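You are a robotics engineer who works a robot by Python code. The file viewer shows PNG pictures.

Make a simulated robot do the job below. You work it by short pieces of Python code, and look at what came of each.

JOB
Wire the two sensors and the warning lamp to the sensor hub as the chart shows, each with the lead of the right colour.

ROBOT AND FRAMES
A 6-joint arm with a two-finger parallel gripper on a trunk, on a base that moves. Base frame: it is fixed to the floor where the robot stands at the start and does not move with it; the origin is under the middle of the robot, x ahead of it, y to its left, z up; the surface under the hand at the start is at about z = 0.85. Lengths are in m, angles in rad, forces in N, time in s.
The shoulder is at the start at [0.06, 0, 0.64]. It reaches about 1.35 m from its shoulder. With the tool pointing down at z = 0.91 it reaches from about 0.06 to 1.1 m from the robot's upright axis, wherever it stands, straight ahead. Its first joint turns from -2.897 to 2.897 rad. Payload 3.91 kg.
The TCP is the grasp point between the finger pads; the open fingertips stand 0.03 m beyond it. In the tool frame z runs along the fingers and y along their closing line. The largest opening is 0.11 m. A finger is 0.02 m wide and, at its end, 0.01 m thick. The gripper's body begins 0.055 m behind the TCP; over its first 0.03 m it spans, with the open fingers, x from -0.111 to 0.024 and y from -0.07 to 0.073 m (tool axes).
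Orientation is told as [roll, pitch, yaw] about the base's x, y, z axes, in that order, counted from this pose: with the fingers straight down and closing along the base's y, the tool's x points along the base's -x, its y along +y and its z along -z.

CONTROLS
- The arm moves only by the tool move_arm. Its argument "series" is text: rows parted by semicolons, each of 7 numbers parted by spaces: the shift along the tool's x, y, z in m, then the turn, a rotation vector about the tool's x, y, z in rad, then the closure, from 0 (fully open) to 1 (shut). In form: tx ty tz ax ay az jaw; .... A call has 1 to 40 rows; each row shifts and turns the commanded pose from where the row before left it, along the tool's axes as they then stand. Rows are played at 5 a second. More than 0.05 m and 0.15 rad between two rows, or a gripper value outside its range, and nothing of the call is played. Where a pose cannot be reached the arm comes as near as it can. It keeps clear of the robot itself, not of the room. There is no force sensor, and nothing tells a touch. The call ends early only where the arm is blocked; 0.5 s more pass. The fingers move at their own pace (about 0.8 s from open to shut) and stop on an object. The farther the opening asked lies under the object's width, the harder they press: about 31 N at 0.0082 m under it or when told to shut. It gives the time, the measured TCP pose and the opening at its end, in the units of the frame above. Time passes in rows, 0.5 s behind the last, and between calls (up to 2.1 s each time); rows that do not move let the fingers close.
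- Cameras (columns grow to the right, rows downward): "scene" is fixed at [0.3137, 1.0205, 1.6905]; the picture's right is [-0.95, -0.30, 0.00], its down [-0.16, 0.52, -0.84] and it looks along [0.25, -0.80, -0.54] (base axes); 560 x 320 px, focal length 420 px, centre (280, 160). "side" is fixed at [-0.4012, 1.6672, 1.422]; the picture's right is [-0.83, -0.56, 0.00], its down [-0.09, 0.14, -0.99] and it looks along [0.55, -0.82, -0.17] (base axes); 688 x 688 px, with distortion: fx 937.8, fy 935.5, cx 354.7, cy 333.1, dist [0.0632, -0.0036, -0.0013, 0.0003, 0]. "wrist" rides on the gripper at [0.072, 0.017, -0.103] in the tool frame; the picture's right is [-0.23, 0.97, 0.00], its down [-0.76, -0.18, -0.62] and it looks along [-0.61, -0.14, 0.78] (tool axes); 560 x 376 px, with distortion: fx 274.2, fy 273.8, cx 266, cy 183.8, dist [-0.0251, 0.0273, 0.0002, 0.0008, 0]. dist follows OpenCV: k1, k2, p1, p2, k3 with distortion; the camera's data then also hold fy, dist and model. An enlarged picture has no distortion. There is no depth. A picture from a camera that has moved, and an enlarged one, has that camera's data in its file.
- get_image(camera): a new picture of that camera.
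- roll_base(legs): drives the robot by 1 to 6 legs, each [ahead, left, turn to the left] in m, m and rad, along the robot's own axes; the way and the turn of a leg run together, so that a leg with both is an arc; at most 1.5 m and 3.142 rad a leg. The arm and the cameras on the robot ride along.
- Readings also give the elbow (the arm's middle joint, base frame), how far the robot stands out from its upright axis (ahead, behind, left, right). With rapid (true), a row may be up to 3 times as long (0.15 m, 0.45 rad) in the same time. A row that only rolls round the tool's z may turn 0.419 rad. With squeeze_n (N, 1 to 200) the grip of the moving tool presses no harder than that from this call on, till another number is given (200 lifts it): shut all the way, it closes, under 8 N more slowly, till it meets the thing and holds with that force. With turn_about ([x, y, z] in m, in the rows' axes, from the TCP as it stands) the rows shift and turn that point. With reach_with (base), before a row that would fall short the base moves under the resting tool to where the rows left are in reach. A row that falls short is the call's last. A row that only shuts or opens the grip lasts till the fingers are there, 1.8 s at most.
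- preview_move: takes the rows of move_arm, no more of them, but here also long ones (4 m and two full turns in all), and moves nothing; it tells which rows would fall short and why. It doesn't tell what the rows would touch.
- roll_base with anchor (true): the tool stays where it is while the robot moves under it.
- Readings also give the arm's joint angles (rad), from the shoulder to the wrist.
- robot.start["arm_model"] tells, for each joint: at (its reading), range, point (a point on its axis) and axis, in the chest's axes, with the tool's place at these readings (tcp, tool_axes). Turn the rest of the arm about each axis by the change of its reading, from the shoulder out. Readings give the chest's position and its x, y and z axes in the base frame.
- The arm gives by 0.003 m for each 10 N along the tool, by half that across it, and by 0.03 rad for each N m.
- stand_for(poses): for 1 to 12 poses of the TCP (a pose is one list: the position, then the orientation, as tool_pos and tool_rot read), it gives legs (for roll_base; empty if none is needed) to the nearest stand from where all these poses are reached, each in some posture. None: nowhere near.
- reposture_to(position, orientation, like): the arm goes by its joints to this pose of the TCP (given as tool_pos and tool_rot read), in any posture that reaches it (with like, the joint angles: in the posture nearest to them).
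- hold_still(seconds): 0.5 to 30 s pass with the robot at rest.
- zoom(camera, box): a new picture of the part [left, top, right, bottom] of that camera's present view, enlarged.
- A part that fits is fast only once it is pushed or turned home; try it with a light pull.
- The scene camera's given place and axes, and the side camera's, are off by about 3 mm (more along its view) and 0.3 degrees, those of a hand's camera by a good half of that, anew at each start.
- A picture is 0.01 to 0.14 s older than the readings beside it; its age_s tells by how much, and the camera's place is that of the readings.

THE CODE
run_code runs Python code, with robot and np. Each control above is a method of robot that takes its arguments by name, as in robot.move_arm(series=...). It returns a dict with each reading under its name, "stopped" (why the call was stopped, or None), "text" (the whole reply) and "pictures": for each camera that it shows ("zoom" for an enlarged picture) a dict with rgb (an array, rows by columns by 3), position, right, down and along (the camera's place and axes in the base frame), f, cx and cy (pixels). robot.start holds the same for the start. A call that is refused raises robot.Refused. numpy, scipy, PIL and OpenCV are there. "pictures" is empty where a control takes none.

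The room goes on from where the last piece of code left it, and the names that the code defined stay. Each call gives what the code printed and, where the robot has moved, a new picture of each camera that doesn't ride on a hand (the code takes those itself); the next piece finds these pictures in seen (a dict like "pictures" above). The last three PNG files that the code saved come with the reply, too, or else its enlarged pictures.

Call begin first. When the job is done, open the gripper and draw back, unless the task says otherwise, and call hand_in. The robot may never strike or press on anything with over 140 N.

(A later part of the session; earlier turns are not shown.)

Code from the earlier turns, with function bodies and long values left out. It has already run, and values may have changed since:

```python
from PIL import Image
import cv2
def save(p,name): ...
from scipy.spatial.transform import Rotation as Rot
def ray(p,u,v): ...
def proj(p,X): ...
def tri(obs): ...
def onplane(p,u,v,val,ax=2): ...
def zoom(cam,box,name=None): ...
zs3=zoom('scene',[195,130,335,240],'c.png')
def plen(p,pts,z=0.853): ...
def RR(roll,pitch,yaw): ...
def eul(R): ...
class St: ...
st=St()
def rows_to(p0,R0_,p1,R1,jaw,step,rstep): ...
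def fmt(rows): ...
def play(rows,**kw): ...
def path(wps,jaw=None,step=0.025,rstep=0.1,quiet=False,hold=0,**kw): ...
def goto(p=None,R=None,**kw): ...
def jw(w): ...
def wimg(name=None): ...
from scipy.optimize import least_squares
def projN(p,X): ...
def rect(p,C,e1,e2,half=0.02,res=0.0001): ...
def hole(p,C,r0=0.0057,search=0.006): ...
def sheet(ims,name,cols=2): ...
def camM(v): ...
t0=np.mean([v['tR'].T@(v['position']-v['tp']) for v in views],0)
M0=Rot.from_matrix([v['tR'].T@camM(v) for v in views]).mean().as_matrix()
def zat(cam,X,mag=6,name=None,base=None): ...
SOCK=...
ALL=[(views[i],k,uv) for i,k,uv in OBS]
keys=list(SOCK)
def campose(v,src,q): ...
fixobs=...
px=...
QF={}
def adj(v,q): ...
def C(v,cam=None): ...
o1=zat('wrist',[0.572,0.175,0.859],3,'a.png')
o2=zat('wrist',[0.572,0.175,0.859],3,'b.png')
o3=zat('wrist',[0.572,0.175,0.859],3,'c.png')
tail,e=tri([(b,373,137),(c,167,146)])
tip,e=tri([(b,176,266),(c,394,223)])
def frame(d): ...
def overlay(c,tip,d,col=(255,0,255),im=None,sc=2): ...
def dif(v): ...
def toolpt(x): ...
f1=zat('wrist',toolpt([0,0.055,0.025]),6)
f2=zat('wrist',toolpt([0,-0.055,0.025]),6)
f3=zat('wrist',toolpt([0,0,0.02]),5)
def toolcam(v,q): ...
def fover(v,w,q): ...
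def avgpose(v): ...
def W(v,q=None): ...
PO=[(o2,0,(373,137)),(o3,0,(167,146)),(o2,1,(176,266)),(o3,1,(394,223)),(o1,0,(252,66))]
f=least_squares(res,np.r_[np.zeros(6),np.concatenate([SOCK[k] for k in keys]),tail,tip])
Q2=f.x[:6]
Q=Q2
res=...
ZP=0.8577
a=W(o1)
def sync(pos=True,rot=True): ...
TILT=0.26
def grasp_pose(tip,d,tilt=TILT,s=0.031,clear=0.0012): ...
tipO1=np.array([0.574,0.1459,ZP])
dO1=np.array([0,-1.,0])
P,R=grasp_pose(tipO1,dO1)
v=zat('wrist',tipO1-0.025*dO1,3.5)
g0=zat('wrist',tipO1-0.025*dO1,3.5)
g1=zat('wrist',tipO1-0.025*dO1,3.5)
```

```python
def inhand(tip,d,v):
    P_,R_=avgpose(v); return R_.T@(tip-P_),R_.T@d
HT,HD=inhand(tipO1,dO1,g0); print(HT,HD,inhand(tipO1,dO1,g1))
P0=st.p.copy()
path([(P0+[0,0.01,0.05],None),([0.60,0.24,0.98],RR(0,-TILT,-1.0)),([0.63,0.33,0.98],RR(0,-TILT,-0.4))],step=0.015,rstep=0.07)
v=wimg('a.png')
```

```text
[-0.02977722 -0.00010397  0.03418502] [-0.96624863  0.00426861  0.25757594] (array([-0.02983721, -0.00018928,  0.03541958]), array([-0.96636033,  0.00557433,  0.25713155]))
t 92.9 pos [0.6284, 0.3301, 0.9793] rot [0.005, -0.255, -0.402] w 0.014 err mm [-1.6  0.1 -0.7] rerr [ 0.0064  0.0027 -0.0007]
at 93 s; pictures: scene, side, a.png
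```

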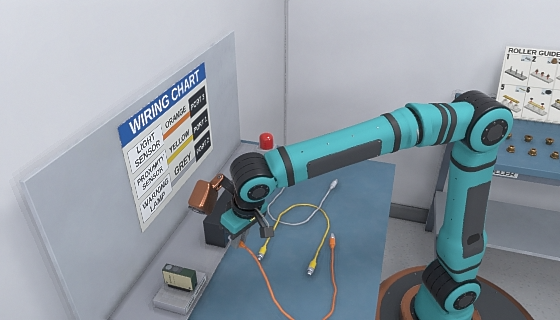

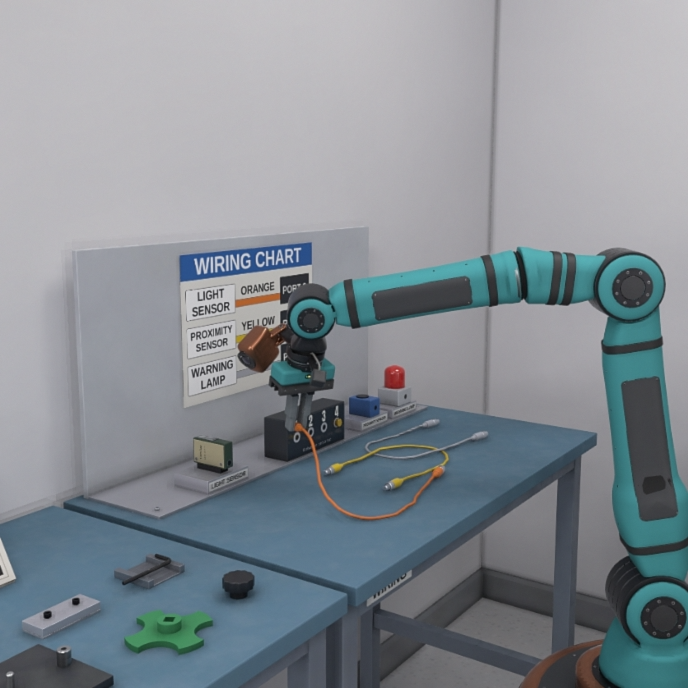

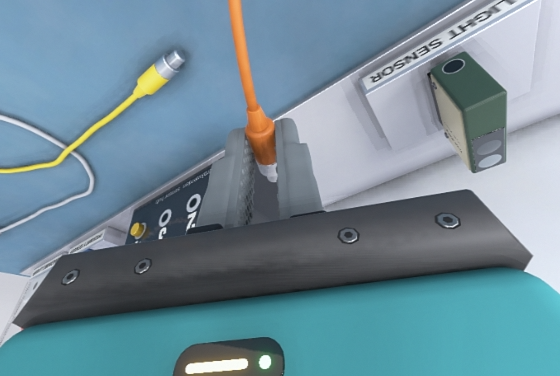

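```python
def ins_pose(X,ht=None,hd=None):
    ht=HT if ht is None else ht; hd=HD if hd is None else hd
    tilt=np.arctan2(hd[2],-hd[0]); R=RR(0,-tilt,0)
    d=R@hd; R=Rot.from_rotvec(np.cross(d,[1,0,0])).as_matrix()@R
    return np.array(X)-R@ht,R
def look(k,name='a.png',ht=None,hd=None):
    ht=HT if ht is None else ht; hd=HD if hd is None else hd
    v0=wimg(); P_,R_=avgpose(v0); tip=P_+R_@ht; d=R_@hd
    vw=zat('wrist',tip-0.018*d,3.6,base=v0); vs=zat('side',tip-0.012*d,10); vc=zat('scene',tip-0.012*d,8)
    ims=[]
    for c,sc in [(W(vw),1.8),(C(vs),1.0),(C(vc),1.8)]:
        im=overlay(c,tip,d,sc=sc); th=np.linspace(0,2*np.pi,40)
        uv=(projN(c,SOCK[k]+0.0055*np.stack([0*th,np.cos(th),np.sin(th)],1))+0.5)*sc-0.5
        cv2.polylines(im,[np.round(uv*16).astype(np.int32)],False,(0,255,0),1,cv2.LINE_AA,4); ims.append(im)
    sheet(ims,name,2); print('tip-sock mm',((tip-SOCK[k])*1000).round(1),'dir',d.round(3))
    return vw,vs,vc
Pi,Ri=ins_pose(SOCK['light']-[0.012,0,0])
path([(Pi+[-0.01,0,0.03],Ri),(Pi,Ri)],step=0.015,rstep=0.07,hold=2); sync()
L=look('light')
```

```text
t 97.7 pos [0.6557, 0.4383, 0.9262] rot [0.008, -0.258, -0.009] w 0.014 err mm [1.5 0.7 1.2] rerr [ 0.0077  0.0025 -0.0027]
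tip-sock mm [-11.4   1.1   0.7] dir [ 1.    -0.002 -0.002]
at 98 s; pictures: scene, side
```

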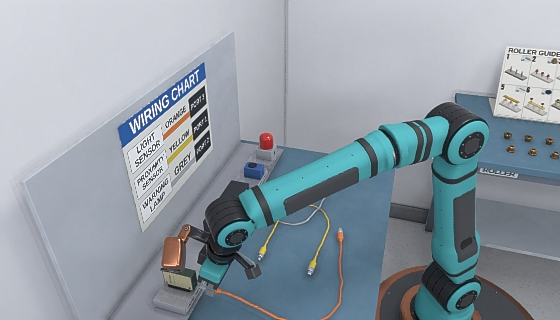

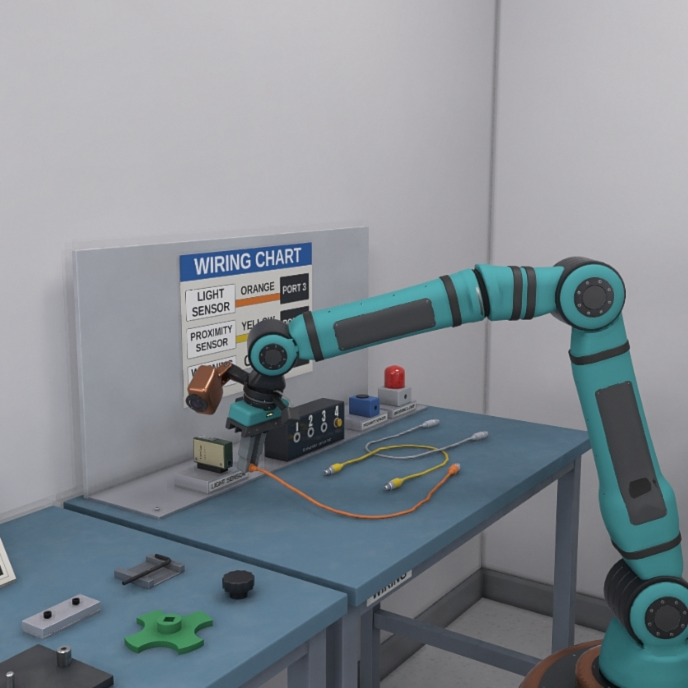

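View /workdir/runs/start0/a.png

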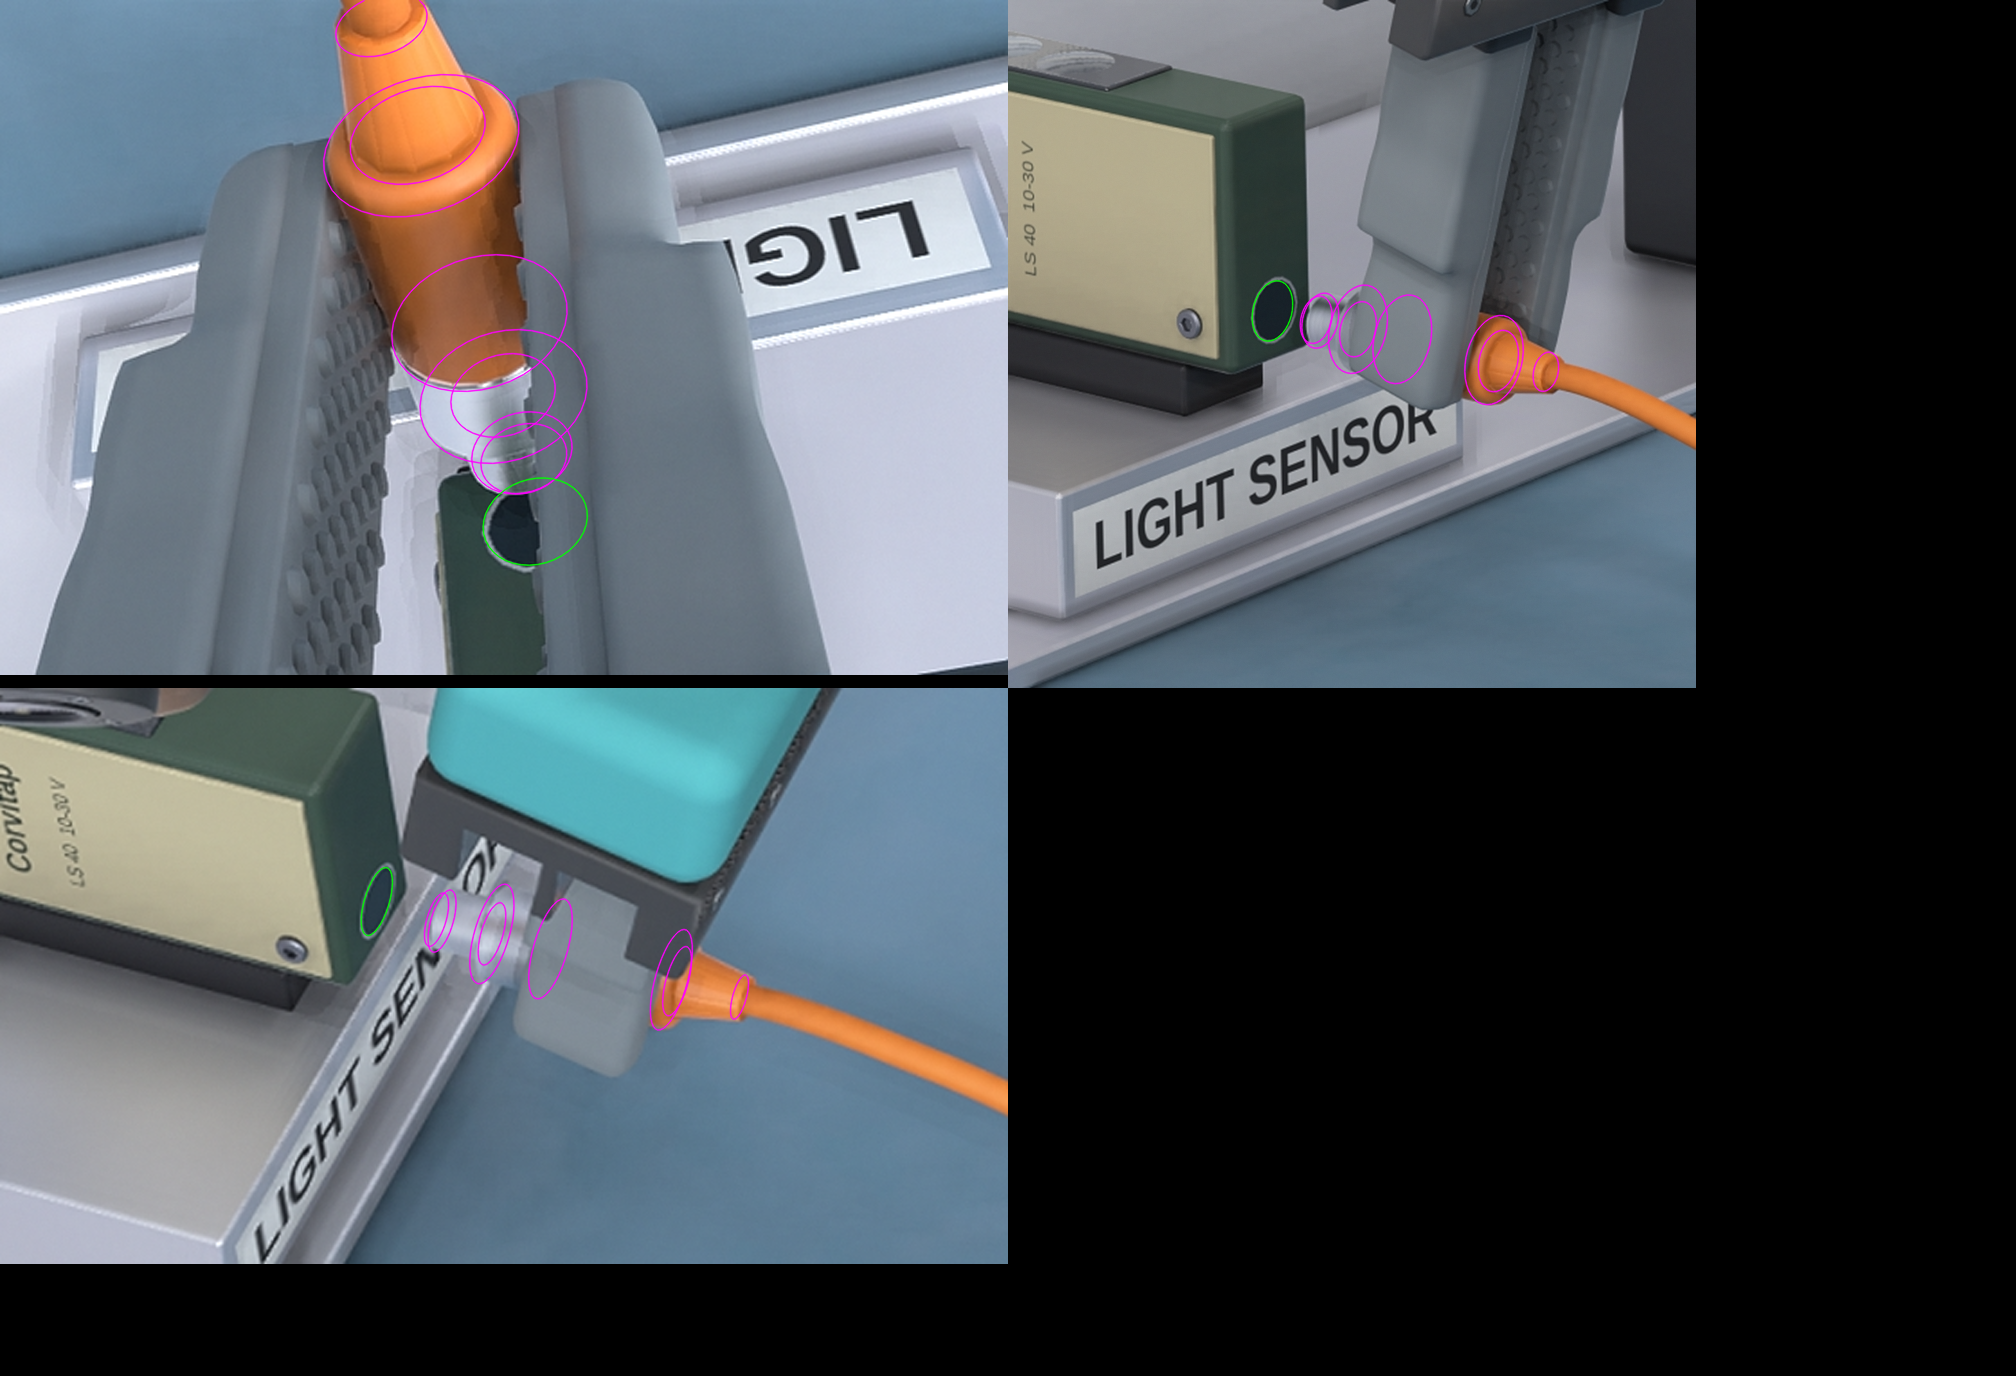

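```python
def look(k,name='a.png',ht=None,hd=None):
    ht=HT if ht is None else ht; hd=HD if hd is None else hd
    v0=wimg(); P_,R_=avgpose(v0); tip=P_+R_@ht; d=R_@hd
    vw=zat('wrist',tip-0.018*d,4,base=v0); vs=zat('side',tip-0.018*d,14)
    ims=[]
    for c,sc in [(W(vw),1.8),(C(vs),1.0)]:
        im=overlay(c,tip,d,sc=sc); th=np.linspace(0,2*np.pi,40)
        uv=(projN(c,SOCK[k]+0.0055*np.stack([0*th,np.cos(th),np.sin(th)],1))+0.5)*sc-0.5
        cv2.polylines(im,[np.round(uv*16).astype(np.int32)],False,(0,255,0),1,cv2.LINE_AA,4); ims.append(im)
    ims[0]=ims[0][:,160:848]
    sheet(ims,name,2); print('tip-sock mm',((tip-SOCK[k])*1000).round(1),'dir',d.round(3))
    return vw,vs
def rel(d,**kw): return goto(st.p+np.array(d)/1000,None,**kw)
rel([9,-0.6,-0.3],step=0.004,hold=2)
L=look('light')
```

```text
t 101.1 pos [0.6625, 0.4381, 0.9246] rot [0.009, -0.256, -0.008] w 0.014 err mm [-1.4  0.1 -0.8] rerr [0.0007 0.0019 0.001 ]
tip-sock mm [-3.9  1.3 -0.2] dir [ 1.    -0.002 -0.003]
at 101 s; pictures: scene, side, a.png
```

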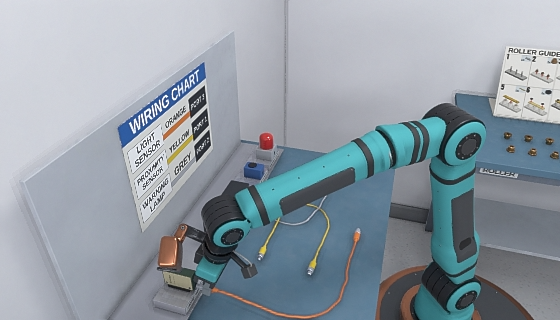

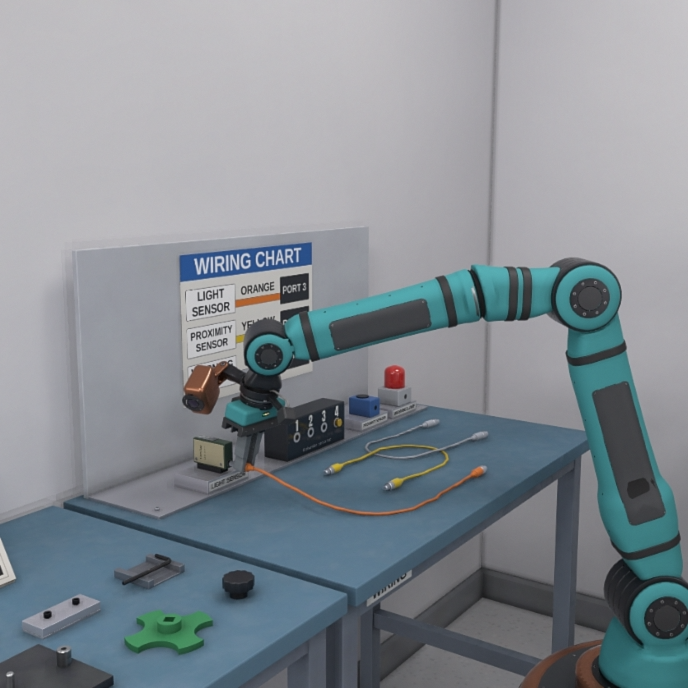

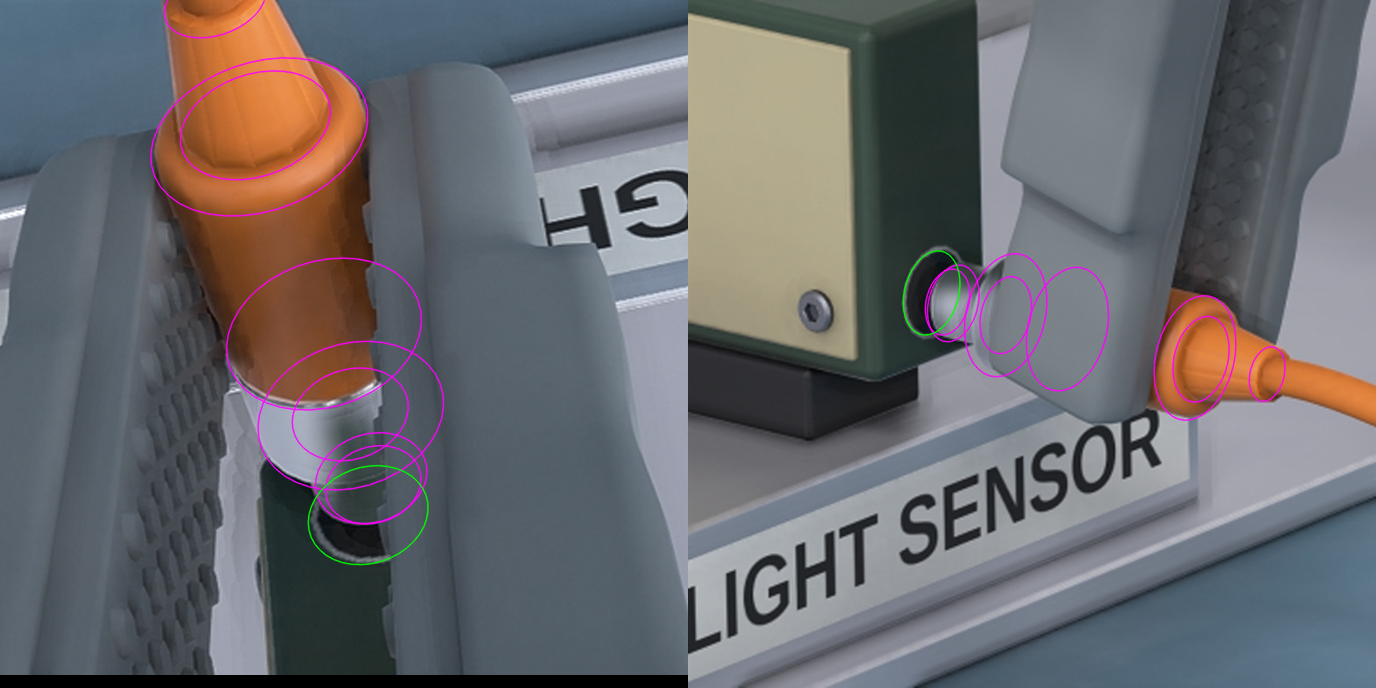

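```python
rel([8,-0.2,0.2],step=0.002,hold=1)
L=look('light','a.png')
rel([6,0,0],step=0.002,hold=1)
L=look('light','b.png')
z=zoom('scene',[250,170,420,320],'c.png')
```

```text
t 103.2 pos [0.6705, 0.4377, 0.9255] rot [0.007, -0.254, -0.011] w 0.014 err mm [-1.4 -0.1 -0.1] rerr [-0.0013  0.004  -0.0025]
tip-sock mm [ 3.7  0.1 -0.2] dir [ 1.    -0.005 -0.007]
t 104.3 pos [0.6743, 0.4384, 0.9259] rot [0.003, -0.249, -0.008] w 0.014 err mm [-3.6  0.6  0.3] rerr [-0.0051  0.009  -0.0005]
tip-sock mm [8.4 1.3 0.1] dir [ 1.    -0.002 -0.011]
at 104 s; pictures: scene, side, a.png, b.png, c.png
```

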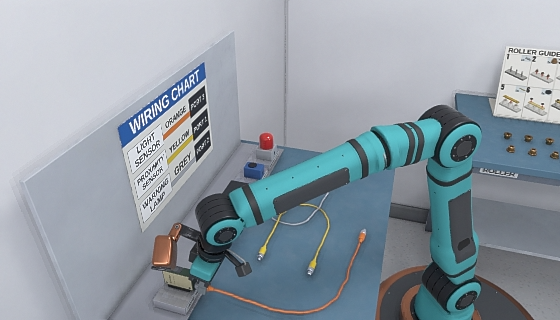

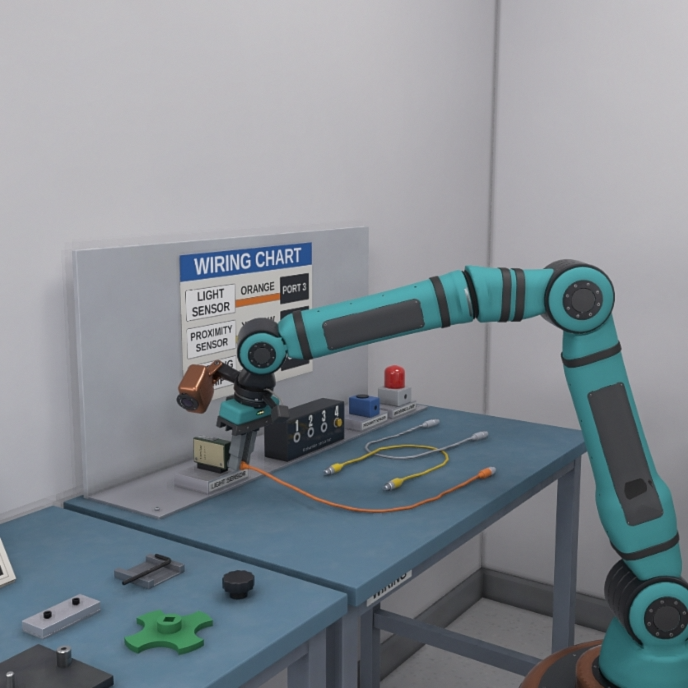

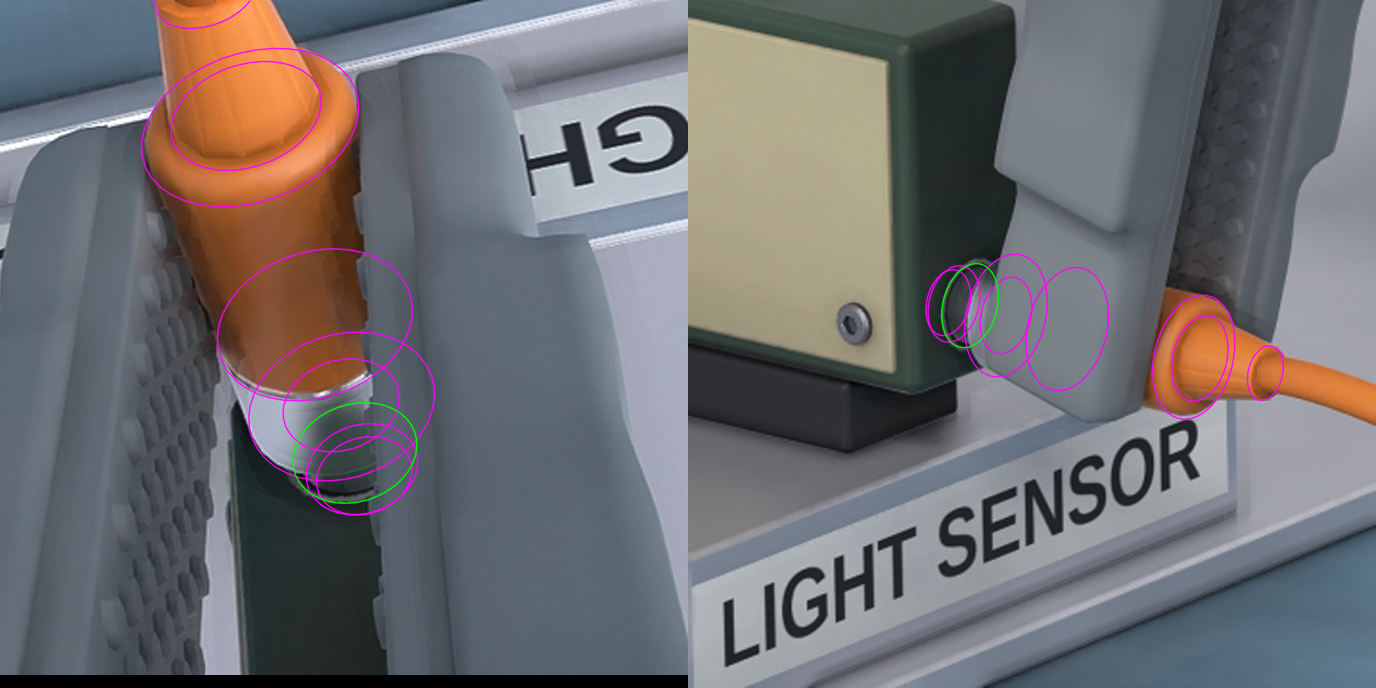

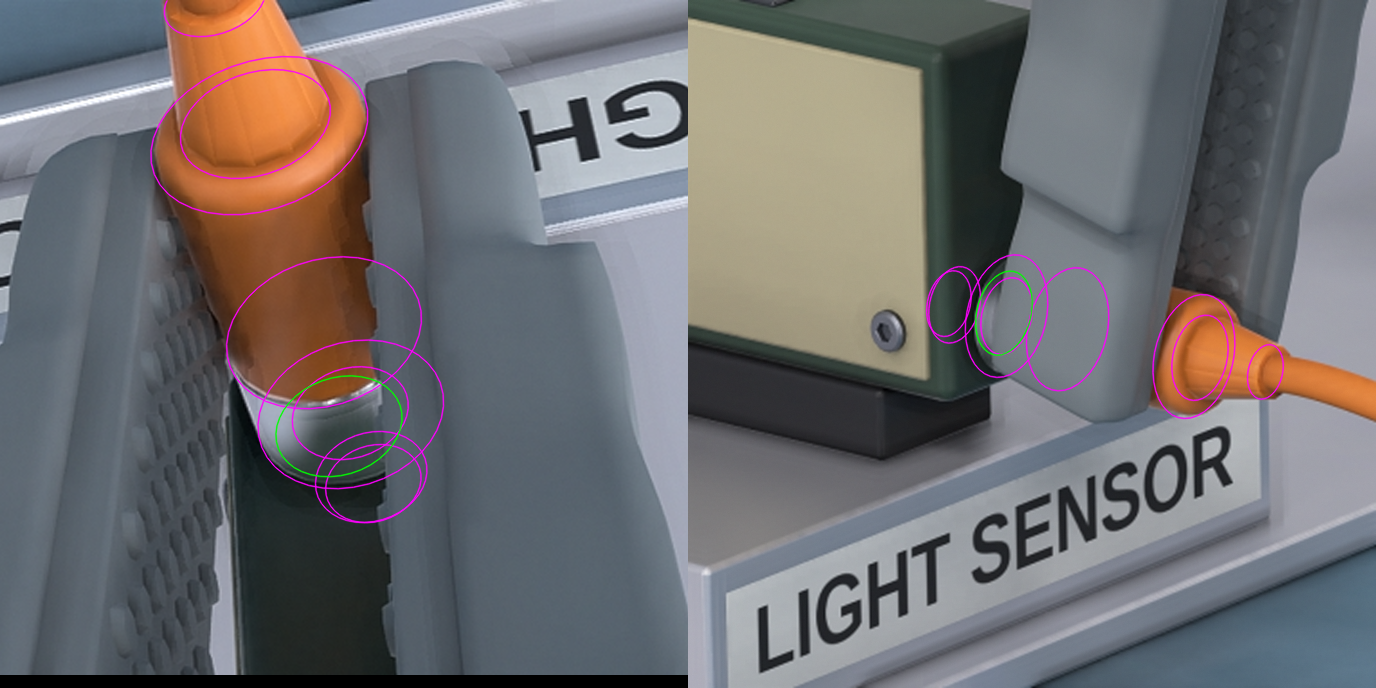

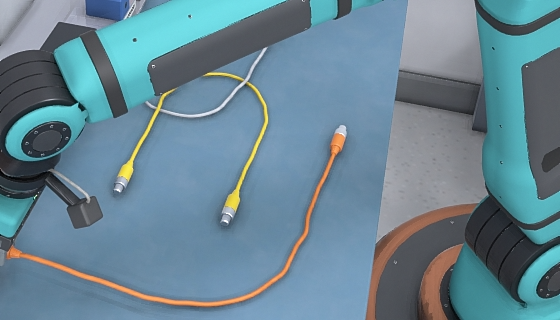

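```python
rel([3,0,0],step=0.001,hold=1)
L=look('light','a.png')
z=zat('scene',SOCK['light']-[0.015,0,0],10,'b.png')
```

```text
t 105.4 pos [0.6761, 0.438, 0.9264] rot [0.002, -0.244, -0.003] w 0.014 err mm [-4.8  0.2  0.8] rerr [-0.0061  0.014   0.0042]
tip-sock mm [9.4 0.4 0.7] dir [ 1.     0.001 -0.015]
at 105 s; pictures: scene, side, a.png, b.png
```

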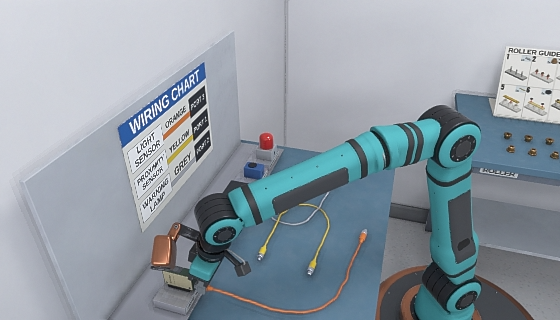

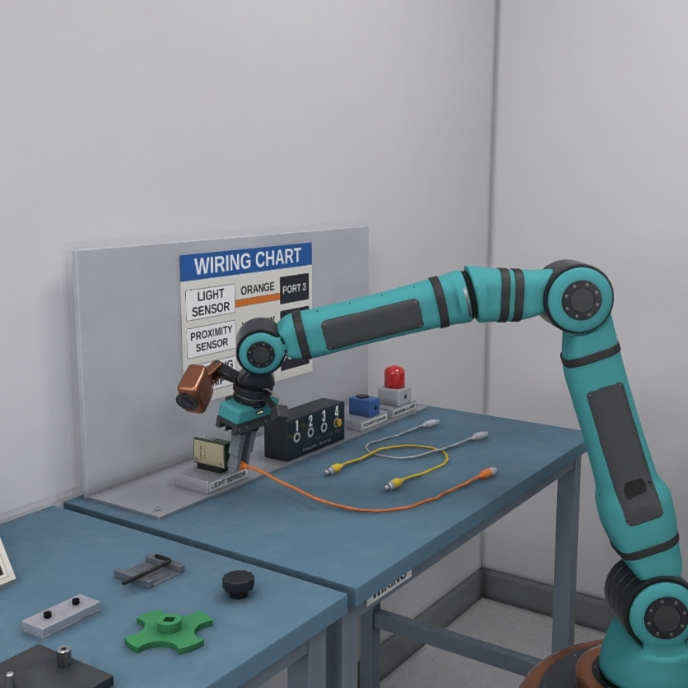

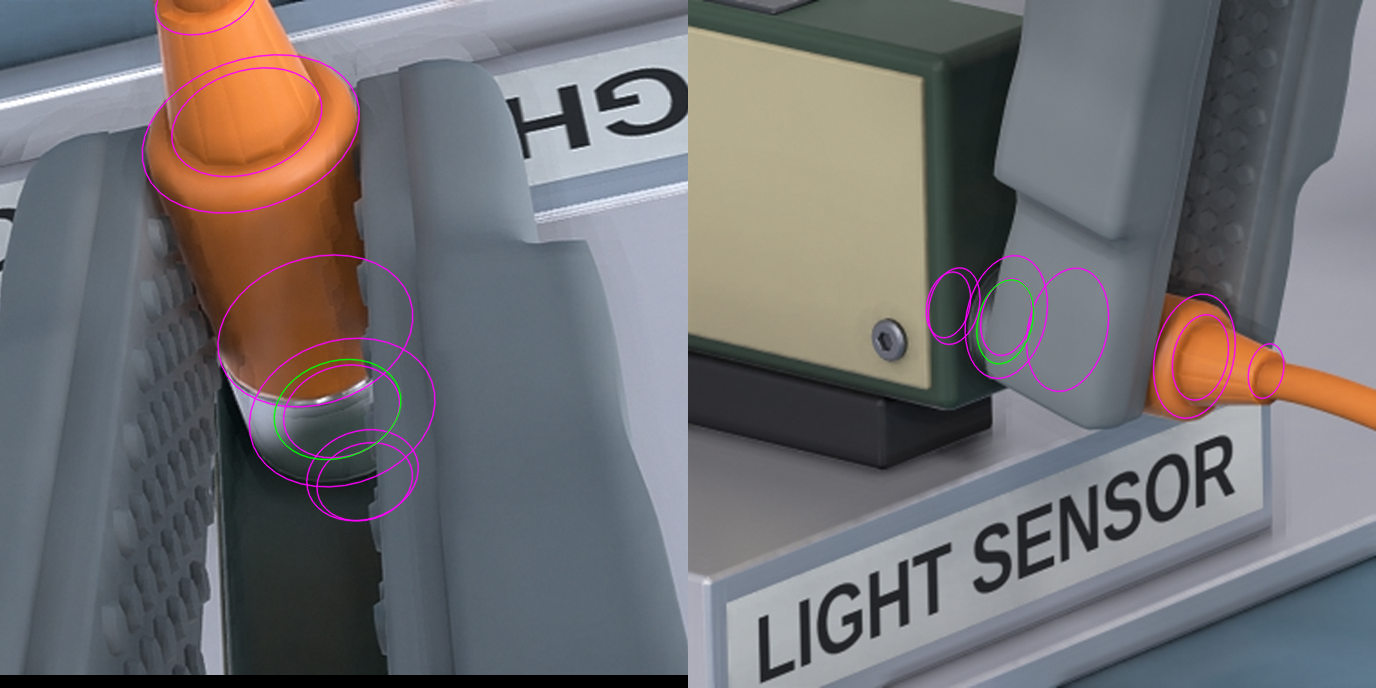

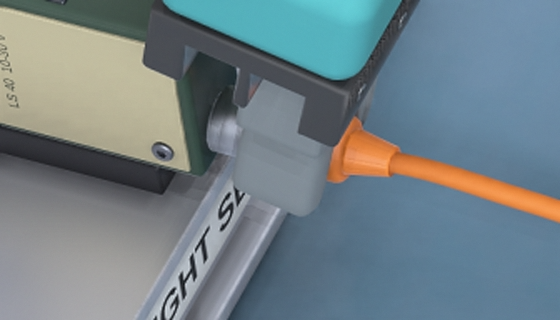

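```python
def sidepic(k): return zat('side',SOCK[k]-[0.025,0,0],12)
def track(k,a,b,s=0.037,half=(22,40)):
    # shift (mm along x, and px vertical) of the plug's tail between two side zooms of the same box
    c=C(a); X=SOCK[k]-[s,0,0]; u,v=np.round(proj(c,X)).astype(int)
    f=lambda p:(lambda im:np.stack([im[...,0]-im[...,2],im.mean(2)],-1))(p['rgb'].astype(np.float32))
    A=f(a)[v-half[1]+15:v+half[1]-5,u-half[0]:u+half[0]+25]; B=f(b)
    m=cv2.matchTemplate(B,A,cv2.TM_SQDIFF); iy,ix=np.unravel_index(m.argmin(),m.shape)
    sx=0.5*(m[iy,ix-1]-m[iy,ix+1])/(m[iy,ix-1]-2*m[iy,ix]+m[iy,ix+1]); sy=0.5*(m[iy-1,ix]-m[iy+1,ix])/(m[iy-1,ix]-2*m[iy,ix]+m[iy+1,ix])
    du=np.array([ix+sx-(u-half[0]),iy+sy-(v-half[1]+15)])
    J=np.stack([proj(c,X+[0.001,0,0])-proj(c,X),proj(c,X+[0,0,0.001])-proj(c,X)],1)
    return np.linalg.solve(J,du).round(2)
s0=sidepic('light')
rel([2,0,0],step=0.001,hold=1); s1=sidepic('light'); print('plug moved x,z',track('light',s0,s1))
rel([-5,0,0],step=0.002,hold=1); s2=sidepic('light'); print('plug moved x,z',track('light',s0,s2))
rel([-1.5,0,0],step=0.001,hold=1); s3=sidepic('light'); print('plug moved x,z',track('light',s0,s3))
sheet([s1['rgb'][200:480],s2['rgb'][200:480],s3['rgb'][200:480],s0['rgb'][200:480]],'a.png',2)
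z=zat('scene',SOCK['light']-[0.015,0,0],10,'b.png')
```

```text
t 106.3 pos [0.6762, 0.438, 0.9265] rot [0.002, -0.243, -0.002] w 0.014 err mm [-6.7  0.2  0.9] rerr [-0.0061  0.015   0.0052]
plug moved x,z [-0.    0.14]
t 107.2 pos [0.676, 0.438, 0.9262] rot [0.002, -0.25, -0.003] w 0.014 err mm [-1.9  0.2  0.6] rerr [-0.0061  0.008   0.0042]
plug moved x,z [ 0.   -0.13]
t 107.9 pos [0.6758, 0.4379, 0.926] rot [0.004, -0.257, -0.005] w 0.014 err mm [-0.6  0.1  0.4] rerr [-0.0042  0.001   0.0027]
plug moved x,z [ 0.01 -0.41]
at 108 s; pictures: scene, side, a.png, b.png
```

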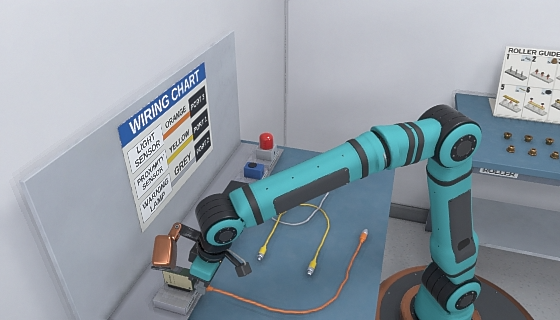

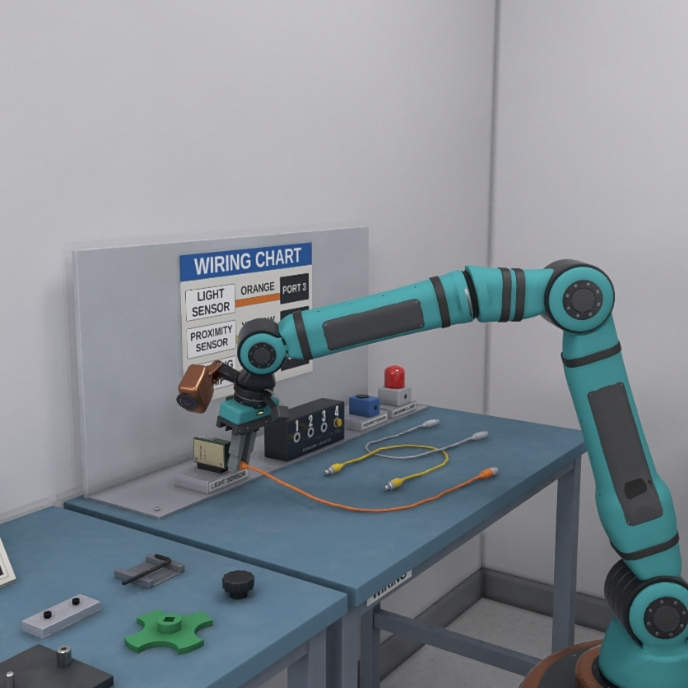

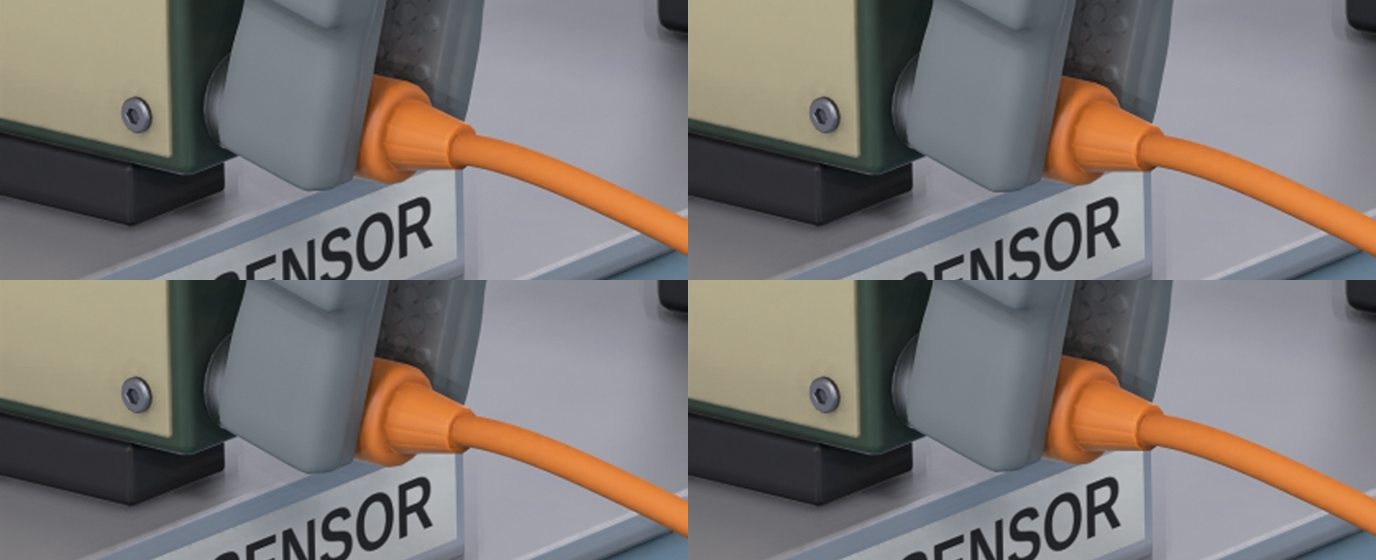

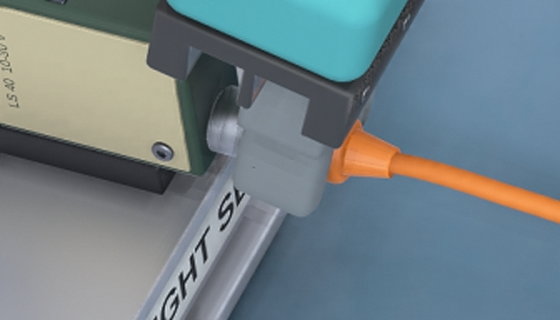

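```python
rel([-0.8,0,0],step=0.001,hold=1); s4=sidepic('light'); print('plug moved x,z',track('light',s0,s4))
rel([4,0,0],step=0.002,hold=1); s5=sidepic('light'); print('plug moved x,z',track('light',s0,s5))
rel([-2,0,0],step=0.002)
goto(jaw=jw(0.028),hold=3); s6=sidepic('light'); print('plug moved x,z',track('light',s0,s6))
rel([-10,0,60],step=0.015); s7=sidepic('light'); save(s7,'a.png')
z=zat('scene',SOCK['light']-[0.015,0,0],10,'b.png')
z=zoom('scene',[230,150,400,320],'c.png')
```

```text
t 108.4 pos [0.6758, 0.4379, 0.926] rot [0.003, -0.259, -0.005] w 0.014 err mm [0.2 0.1 0.4] rerr [-0.0052 -0.001   0.0024]
plug moved x,z [ 0.02 -0.51]
t 109.3 pos [0.676, 0.4381, 0.9262] rot [0.001, -0.251, -0.006] w 0.014 err mm [-3.6  0.3  0.6] rerr [-0.0071  0.007   0.001 ]
plug moved x,z [ 0.06 -0.22]
t 110.0 pos [0.6759, 0.438, 0.9261] rot [0.001, -0.253, -0.006] w 0.014 err mm [-1.7  0.2  0.5] rerr [-0.0071  0.005   0.0009]
t 111.2 pos [0.6772, 0.4376, 0.9242] rot [0.003, -0.262, -0.006] w 0.0278 err mm [-0.4 -0.2 -1.4] rerr [-0.0052 -0.004   0.0014]
plug moved x,z [-0.06 -0.44]
t 112.8 pos [0.6662, 0.439, 0.9851] rot [0.003, -0.262, -0.006] w 0.0278 err mm [-1.4  1.2 -0.5] rerr [-0.0052 -0.004   0.0014]
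at 113 s; pictures: scene, side, a.png, b.png, c.png
```

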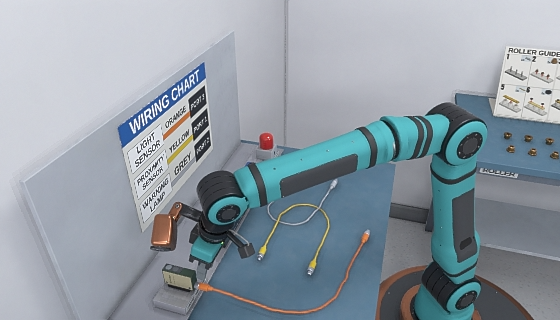

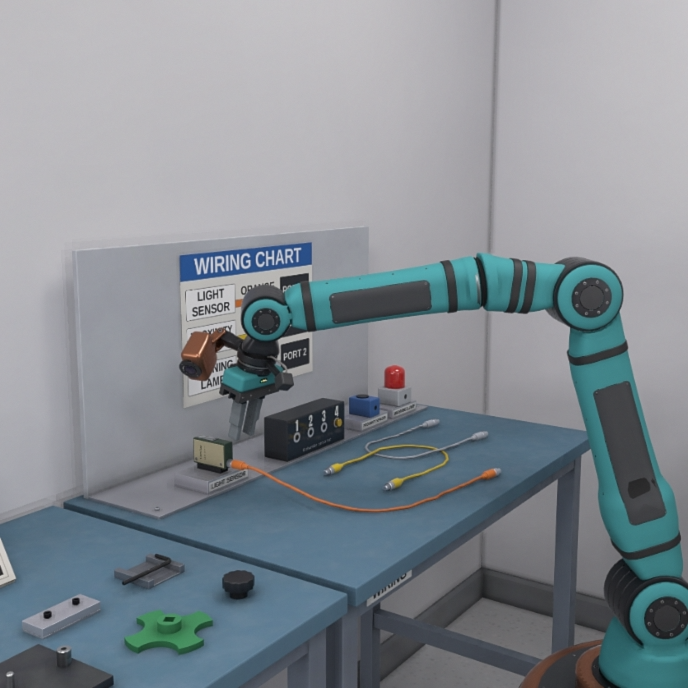

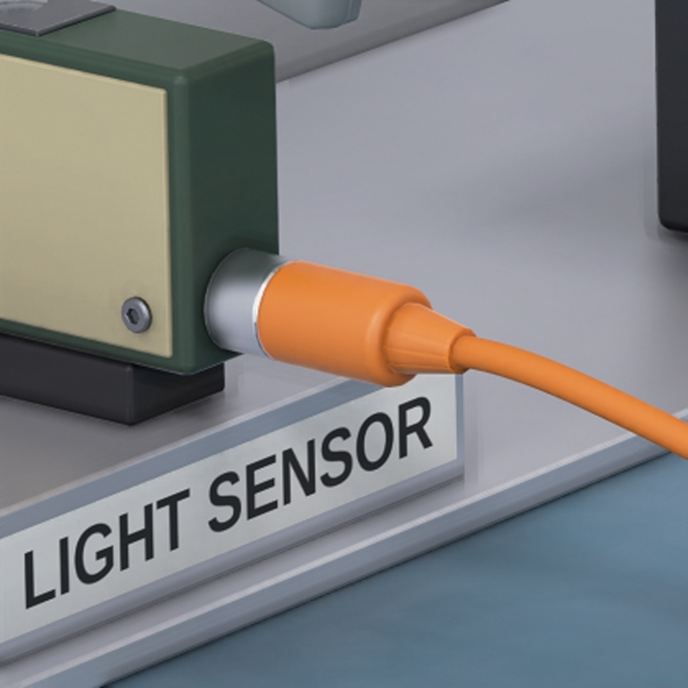

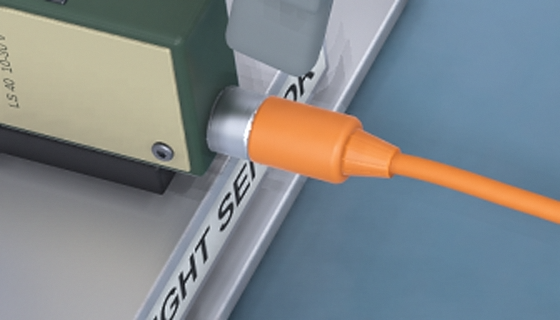

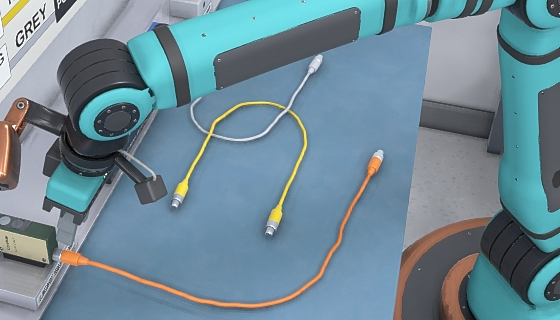

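```python
from scipy.optimize import minimize
def silh(c,tip,d,grow=0.0):
    h,w=c['rgb'].shape[:2]; m=np.zeros((h,w),np.uint8); d,e1,e2=frame(d); th=np.linspace(0,2*np.pi,32,endpoint=False)
    cir=np.outer(np.cos(th),e1)+np.outer(np.sin(th),e2)
    for sec in [[(0,.0043),(.001,.005),(.010,.005)],[(.010,.0076),(.0105,.008),(.0415,.008),(.043,.0068)],[(.043,.0055),(.054,.0035)]]:
        Pp=np.concatenate([tip-s*d+(r+grow)*cir for s,r in sec]); uv=projN(c,Pp)
        hull=cv2.convexHull(np.round(uv*16).astype(np.int32)); cv2.fillConvexPoly(m,hull,255,cv2.LINE_AA,4)
    return m.astype(np.float32)/255
def nontable(c):
    im=c['rgb'].astype(np.float32); ratio=(im[...,0]+4)/(im[...,2]+4); med=np.median(ratio)
    return np.clip((ratio-med-0.06)/0.08,0,1)
def fitplug(c,tip,d,span=0.006):
    M=2*nontable(c)-1; yaw0=np.arctan2(d[1],d[0]); mid=np.array(tip)-0.027*np.array([np.cos(yaw0),np.sin(yaw0),0])
    def un(q):
        dd=np.array([np.cos(yaw0+q[2]/30),np.sin(yaw0+q[2]/30),0]); return np.array([mid[0]+q[0]/1000,mid[1]+q[1]/1000,ZP])+0.027*dd,dd
    cost=lambda q:-(silh(c,*un(q))*M).sum()
    g=np.linspace(-span*1000,span*1000,5); best=min(([a,b,t] for a in g for b in g for t in (-4,0,4)),key=cost)
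    for sc in (2,0.7):
        best=minimize(cost,best,method='Nelder-Mead',options=dict(initial_simplex=np.vstack([best,np.array(best)+sc*np.eye(3)]),xatol=0.03,fatol=2)).x
    t,dd=un(best); return t,dd,-cost(best)/silh(c,t,dd).sum()
print(fitplug(W(o1),tipO1+[0.003,0.002,0],dO1),fitplug(W(o2),tipO1+[0.003,0.002,0],dO1))
def o2pos():
    v=zoom('scene',[320,190,420,290]); c=C(v,'scene'); im=v['rgb'].astype(int); m=((im[...,0]-im[...,2])>80)&((im[...,0]-im[...,1])>50)
    dt=cv2.distanceTransform(m.astype(np.uint8),cv2.DIST_L2,5); yy,xx=np.nonzero(dt>0.8*dt.max())
    return onplane(c,xx.mean(),yy.mean(),ZP)
print('O2',o2pos())
c3=C(zs3,'scene'); t=onplane(c3,380,113,ZP); b=onplane(c3,361,136,ZP); print(t,b)
dG1=(t-b)/np.linalg.norm(t-b); tipG1=b+0.055*dG1
def hover(tip,d,h=0.035,w=0.03,via=None,rev=False):
    P,R=grasp_pose(tip,d); sync()
    wps=[] if via is None else via
    path(wps+[(P+[0,0,h],R)],jaw=jw(w),hold=2,step=0.03,rstep=0.12); sync()
    return relook(tip,d)
def relook(tip,d,span=0.006):
    v=zat('wrist',tip-0.027*d,3); t,dd,sc=fitplug(W(v),tip,d,span); print('plug',t.round(4),np.degrees(np.arctan2(dd[1],dd[0])).round(1),sc.round(2))
    Image.fromarray(overlay(W(v),t,dd,sc=1.5)).save('a.png'); return t,dd
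tipG1,dG1=hover(tipG1,dG1,via=[([0.6,0.35,1.0],None),([0.58,-0.1,1.0],RR(0,-TILT,-1.6))])
print('O2',o2pos())
```

```text
(array([0.57427146, 0.14684354, 0.8577    ]), array([ 0.0068863 , -0.99997629,  0.        ]), np.float32(0.94492024)) (array([0.57399323, 0.14660446, 0.8577    ]), array([ 0.00919834, -0.99995769,  0.        ]), np.float32(0.8488248))
O2 [0.3416 0.1141 0.8577]
[ 0.6075 -0.1669  0.8577] [ 0.6166 -0.1138  0.8577]
t 118.8 pos [0.6133, -0.1319, 0.9147] rot [-0.003, -0.257, -1.738] w 0.03 err mm [-0.4 -0.9 -2.8] rerr [0.0034 0.0024 0.0018]
plug [ 0.6076 -0.1671  0.8577] -101.0 0.84
O2 [0.3405 0.1082 0.8577]
at 119 s; pictures: scene, side, a.png
```

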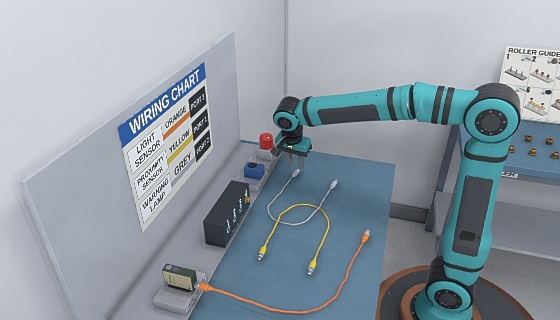

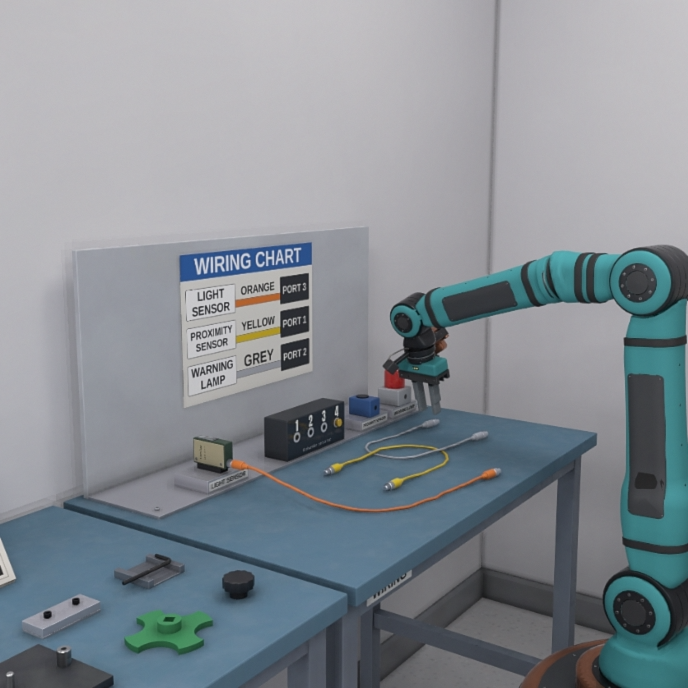

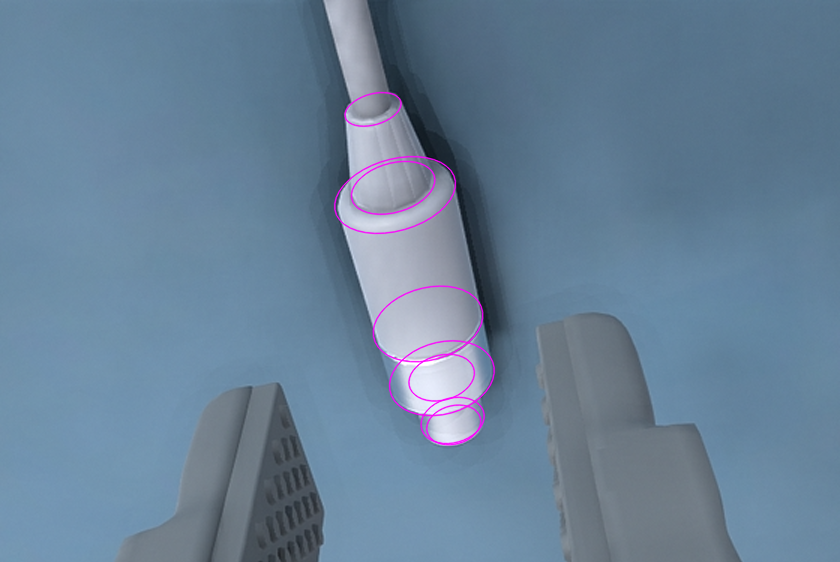

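```python
def grasp(tip,d):
    global HT,HD
    P,R=grasp_pose(tip,d); goto(P+[0,0,0.012],R,step=0.012,hold=1,quiet=True); sync(); goto(P,R,step=0.006,hold=2); sync()
    g0=zat('wrist',tip-0.027*d,3.5); t,dd,sc=fitplug(W(g0),tip,d,0.002); print('refit',((t-tip)*1000).round(1),sc)
    goto(jaw=1.0,hold=4); g1=zat('wrist',tip-0.027*d,3.5)
    ht,hd=inhand(t,dd,g0); print('before close',ht.round(4),hd.round(3))
    ht[1]=-0.0003; hd[1]=0.002; hd/=np.linalg.norm(hd); HT,HD=ht,hd
    P_,R_=avgpose(g1)
    sheet([overlay(W(g0),t,dd,sc=1),overlay(W(g1),P_+R_@HT,R_@HD,sc=1)],'a.png')
grasp(tipG1,dG1)
Pi,Ri=ins_pose(SOCK['lamp']-[0.012,0,0])
path([(st.p+[0,-0.005,0.05],None),([0.63,-0.17,0.94],RR(0,-TILT,-0.8)),(Pi+[-0.01,0,0.01],Ri),(Pi,Ri)],step=0.015,rstep=0.08,hold=2); sync()
L=look('lamp','b.png'); print('O2',o2pos())
```

```text
t 120.8 pos [0.615, -0.1293, 0.8821] rot [0.001, -0.253, -1.766] w 0.03 err mm [ 0.2  0.9 -0.4] rerr [ 0.0067 -0.0023 -0.0031]
refit [-0.2  0.   0. ] 0.7359472
t 122.2 pos [0.6146, -0.1292, 0.8818] rot [0.0, -0.253, -1.766] w 0.0139 err mm [-0.7  0.8 -0.5] rerr [0.0002 0.0003 0.0005]
before close [-0.0306 -0.0005  0.0333] [-0.968  0.004  0.25 ]
t 128.4 pos [0.6518, -0.1823, 0.9241] rot [-0.001, -0.257, -0.001] w 0.014 err mm [-2.1  0.  -0.1] rerr [-0.001  -0.0039  0.0007]
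tip-sock mm [-13.7  -0.3   0.3] dir [ 1.    -0.     0.003]
O2 [0.3405 0.1082 0.8577]
at 129 s; pictures: scene, side, a.png, b.png
```

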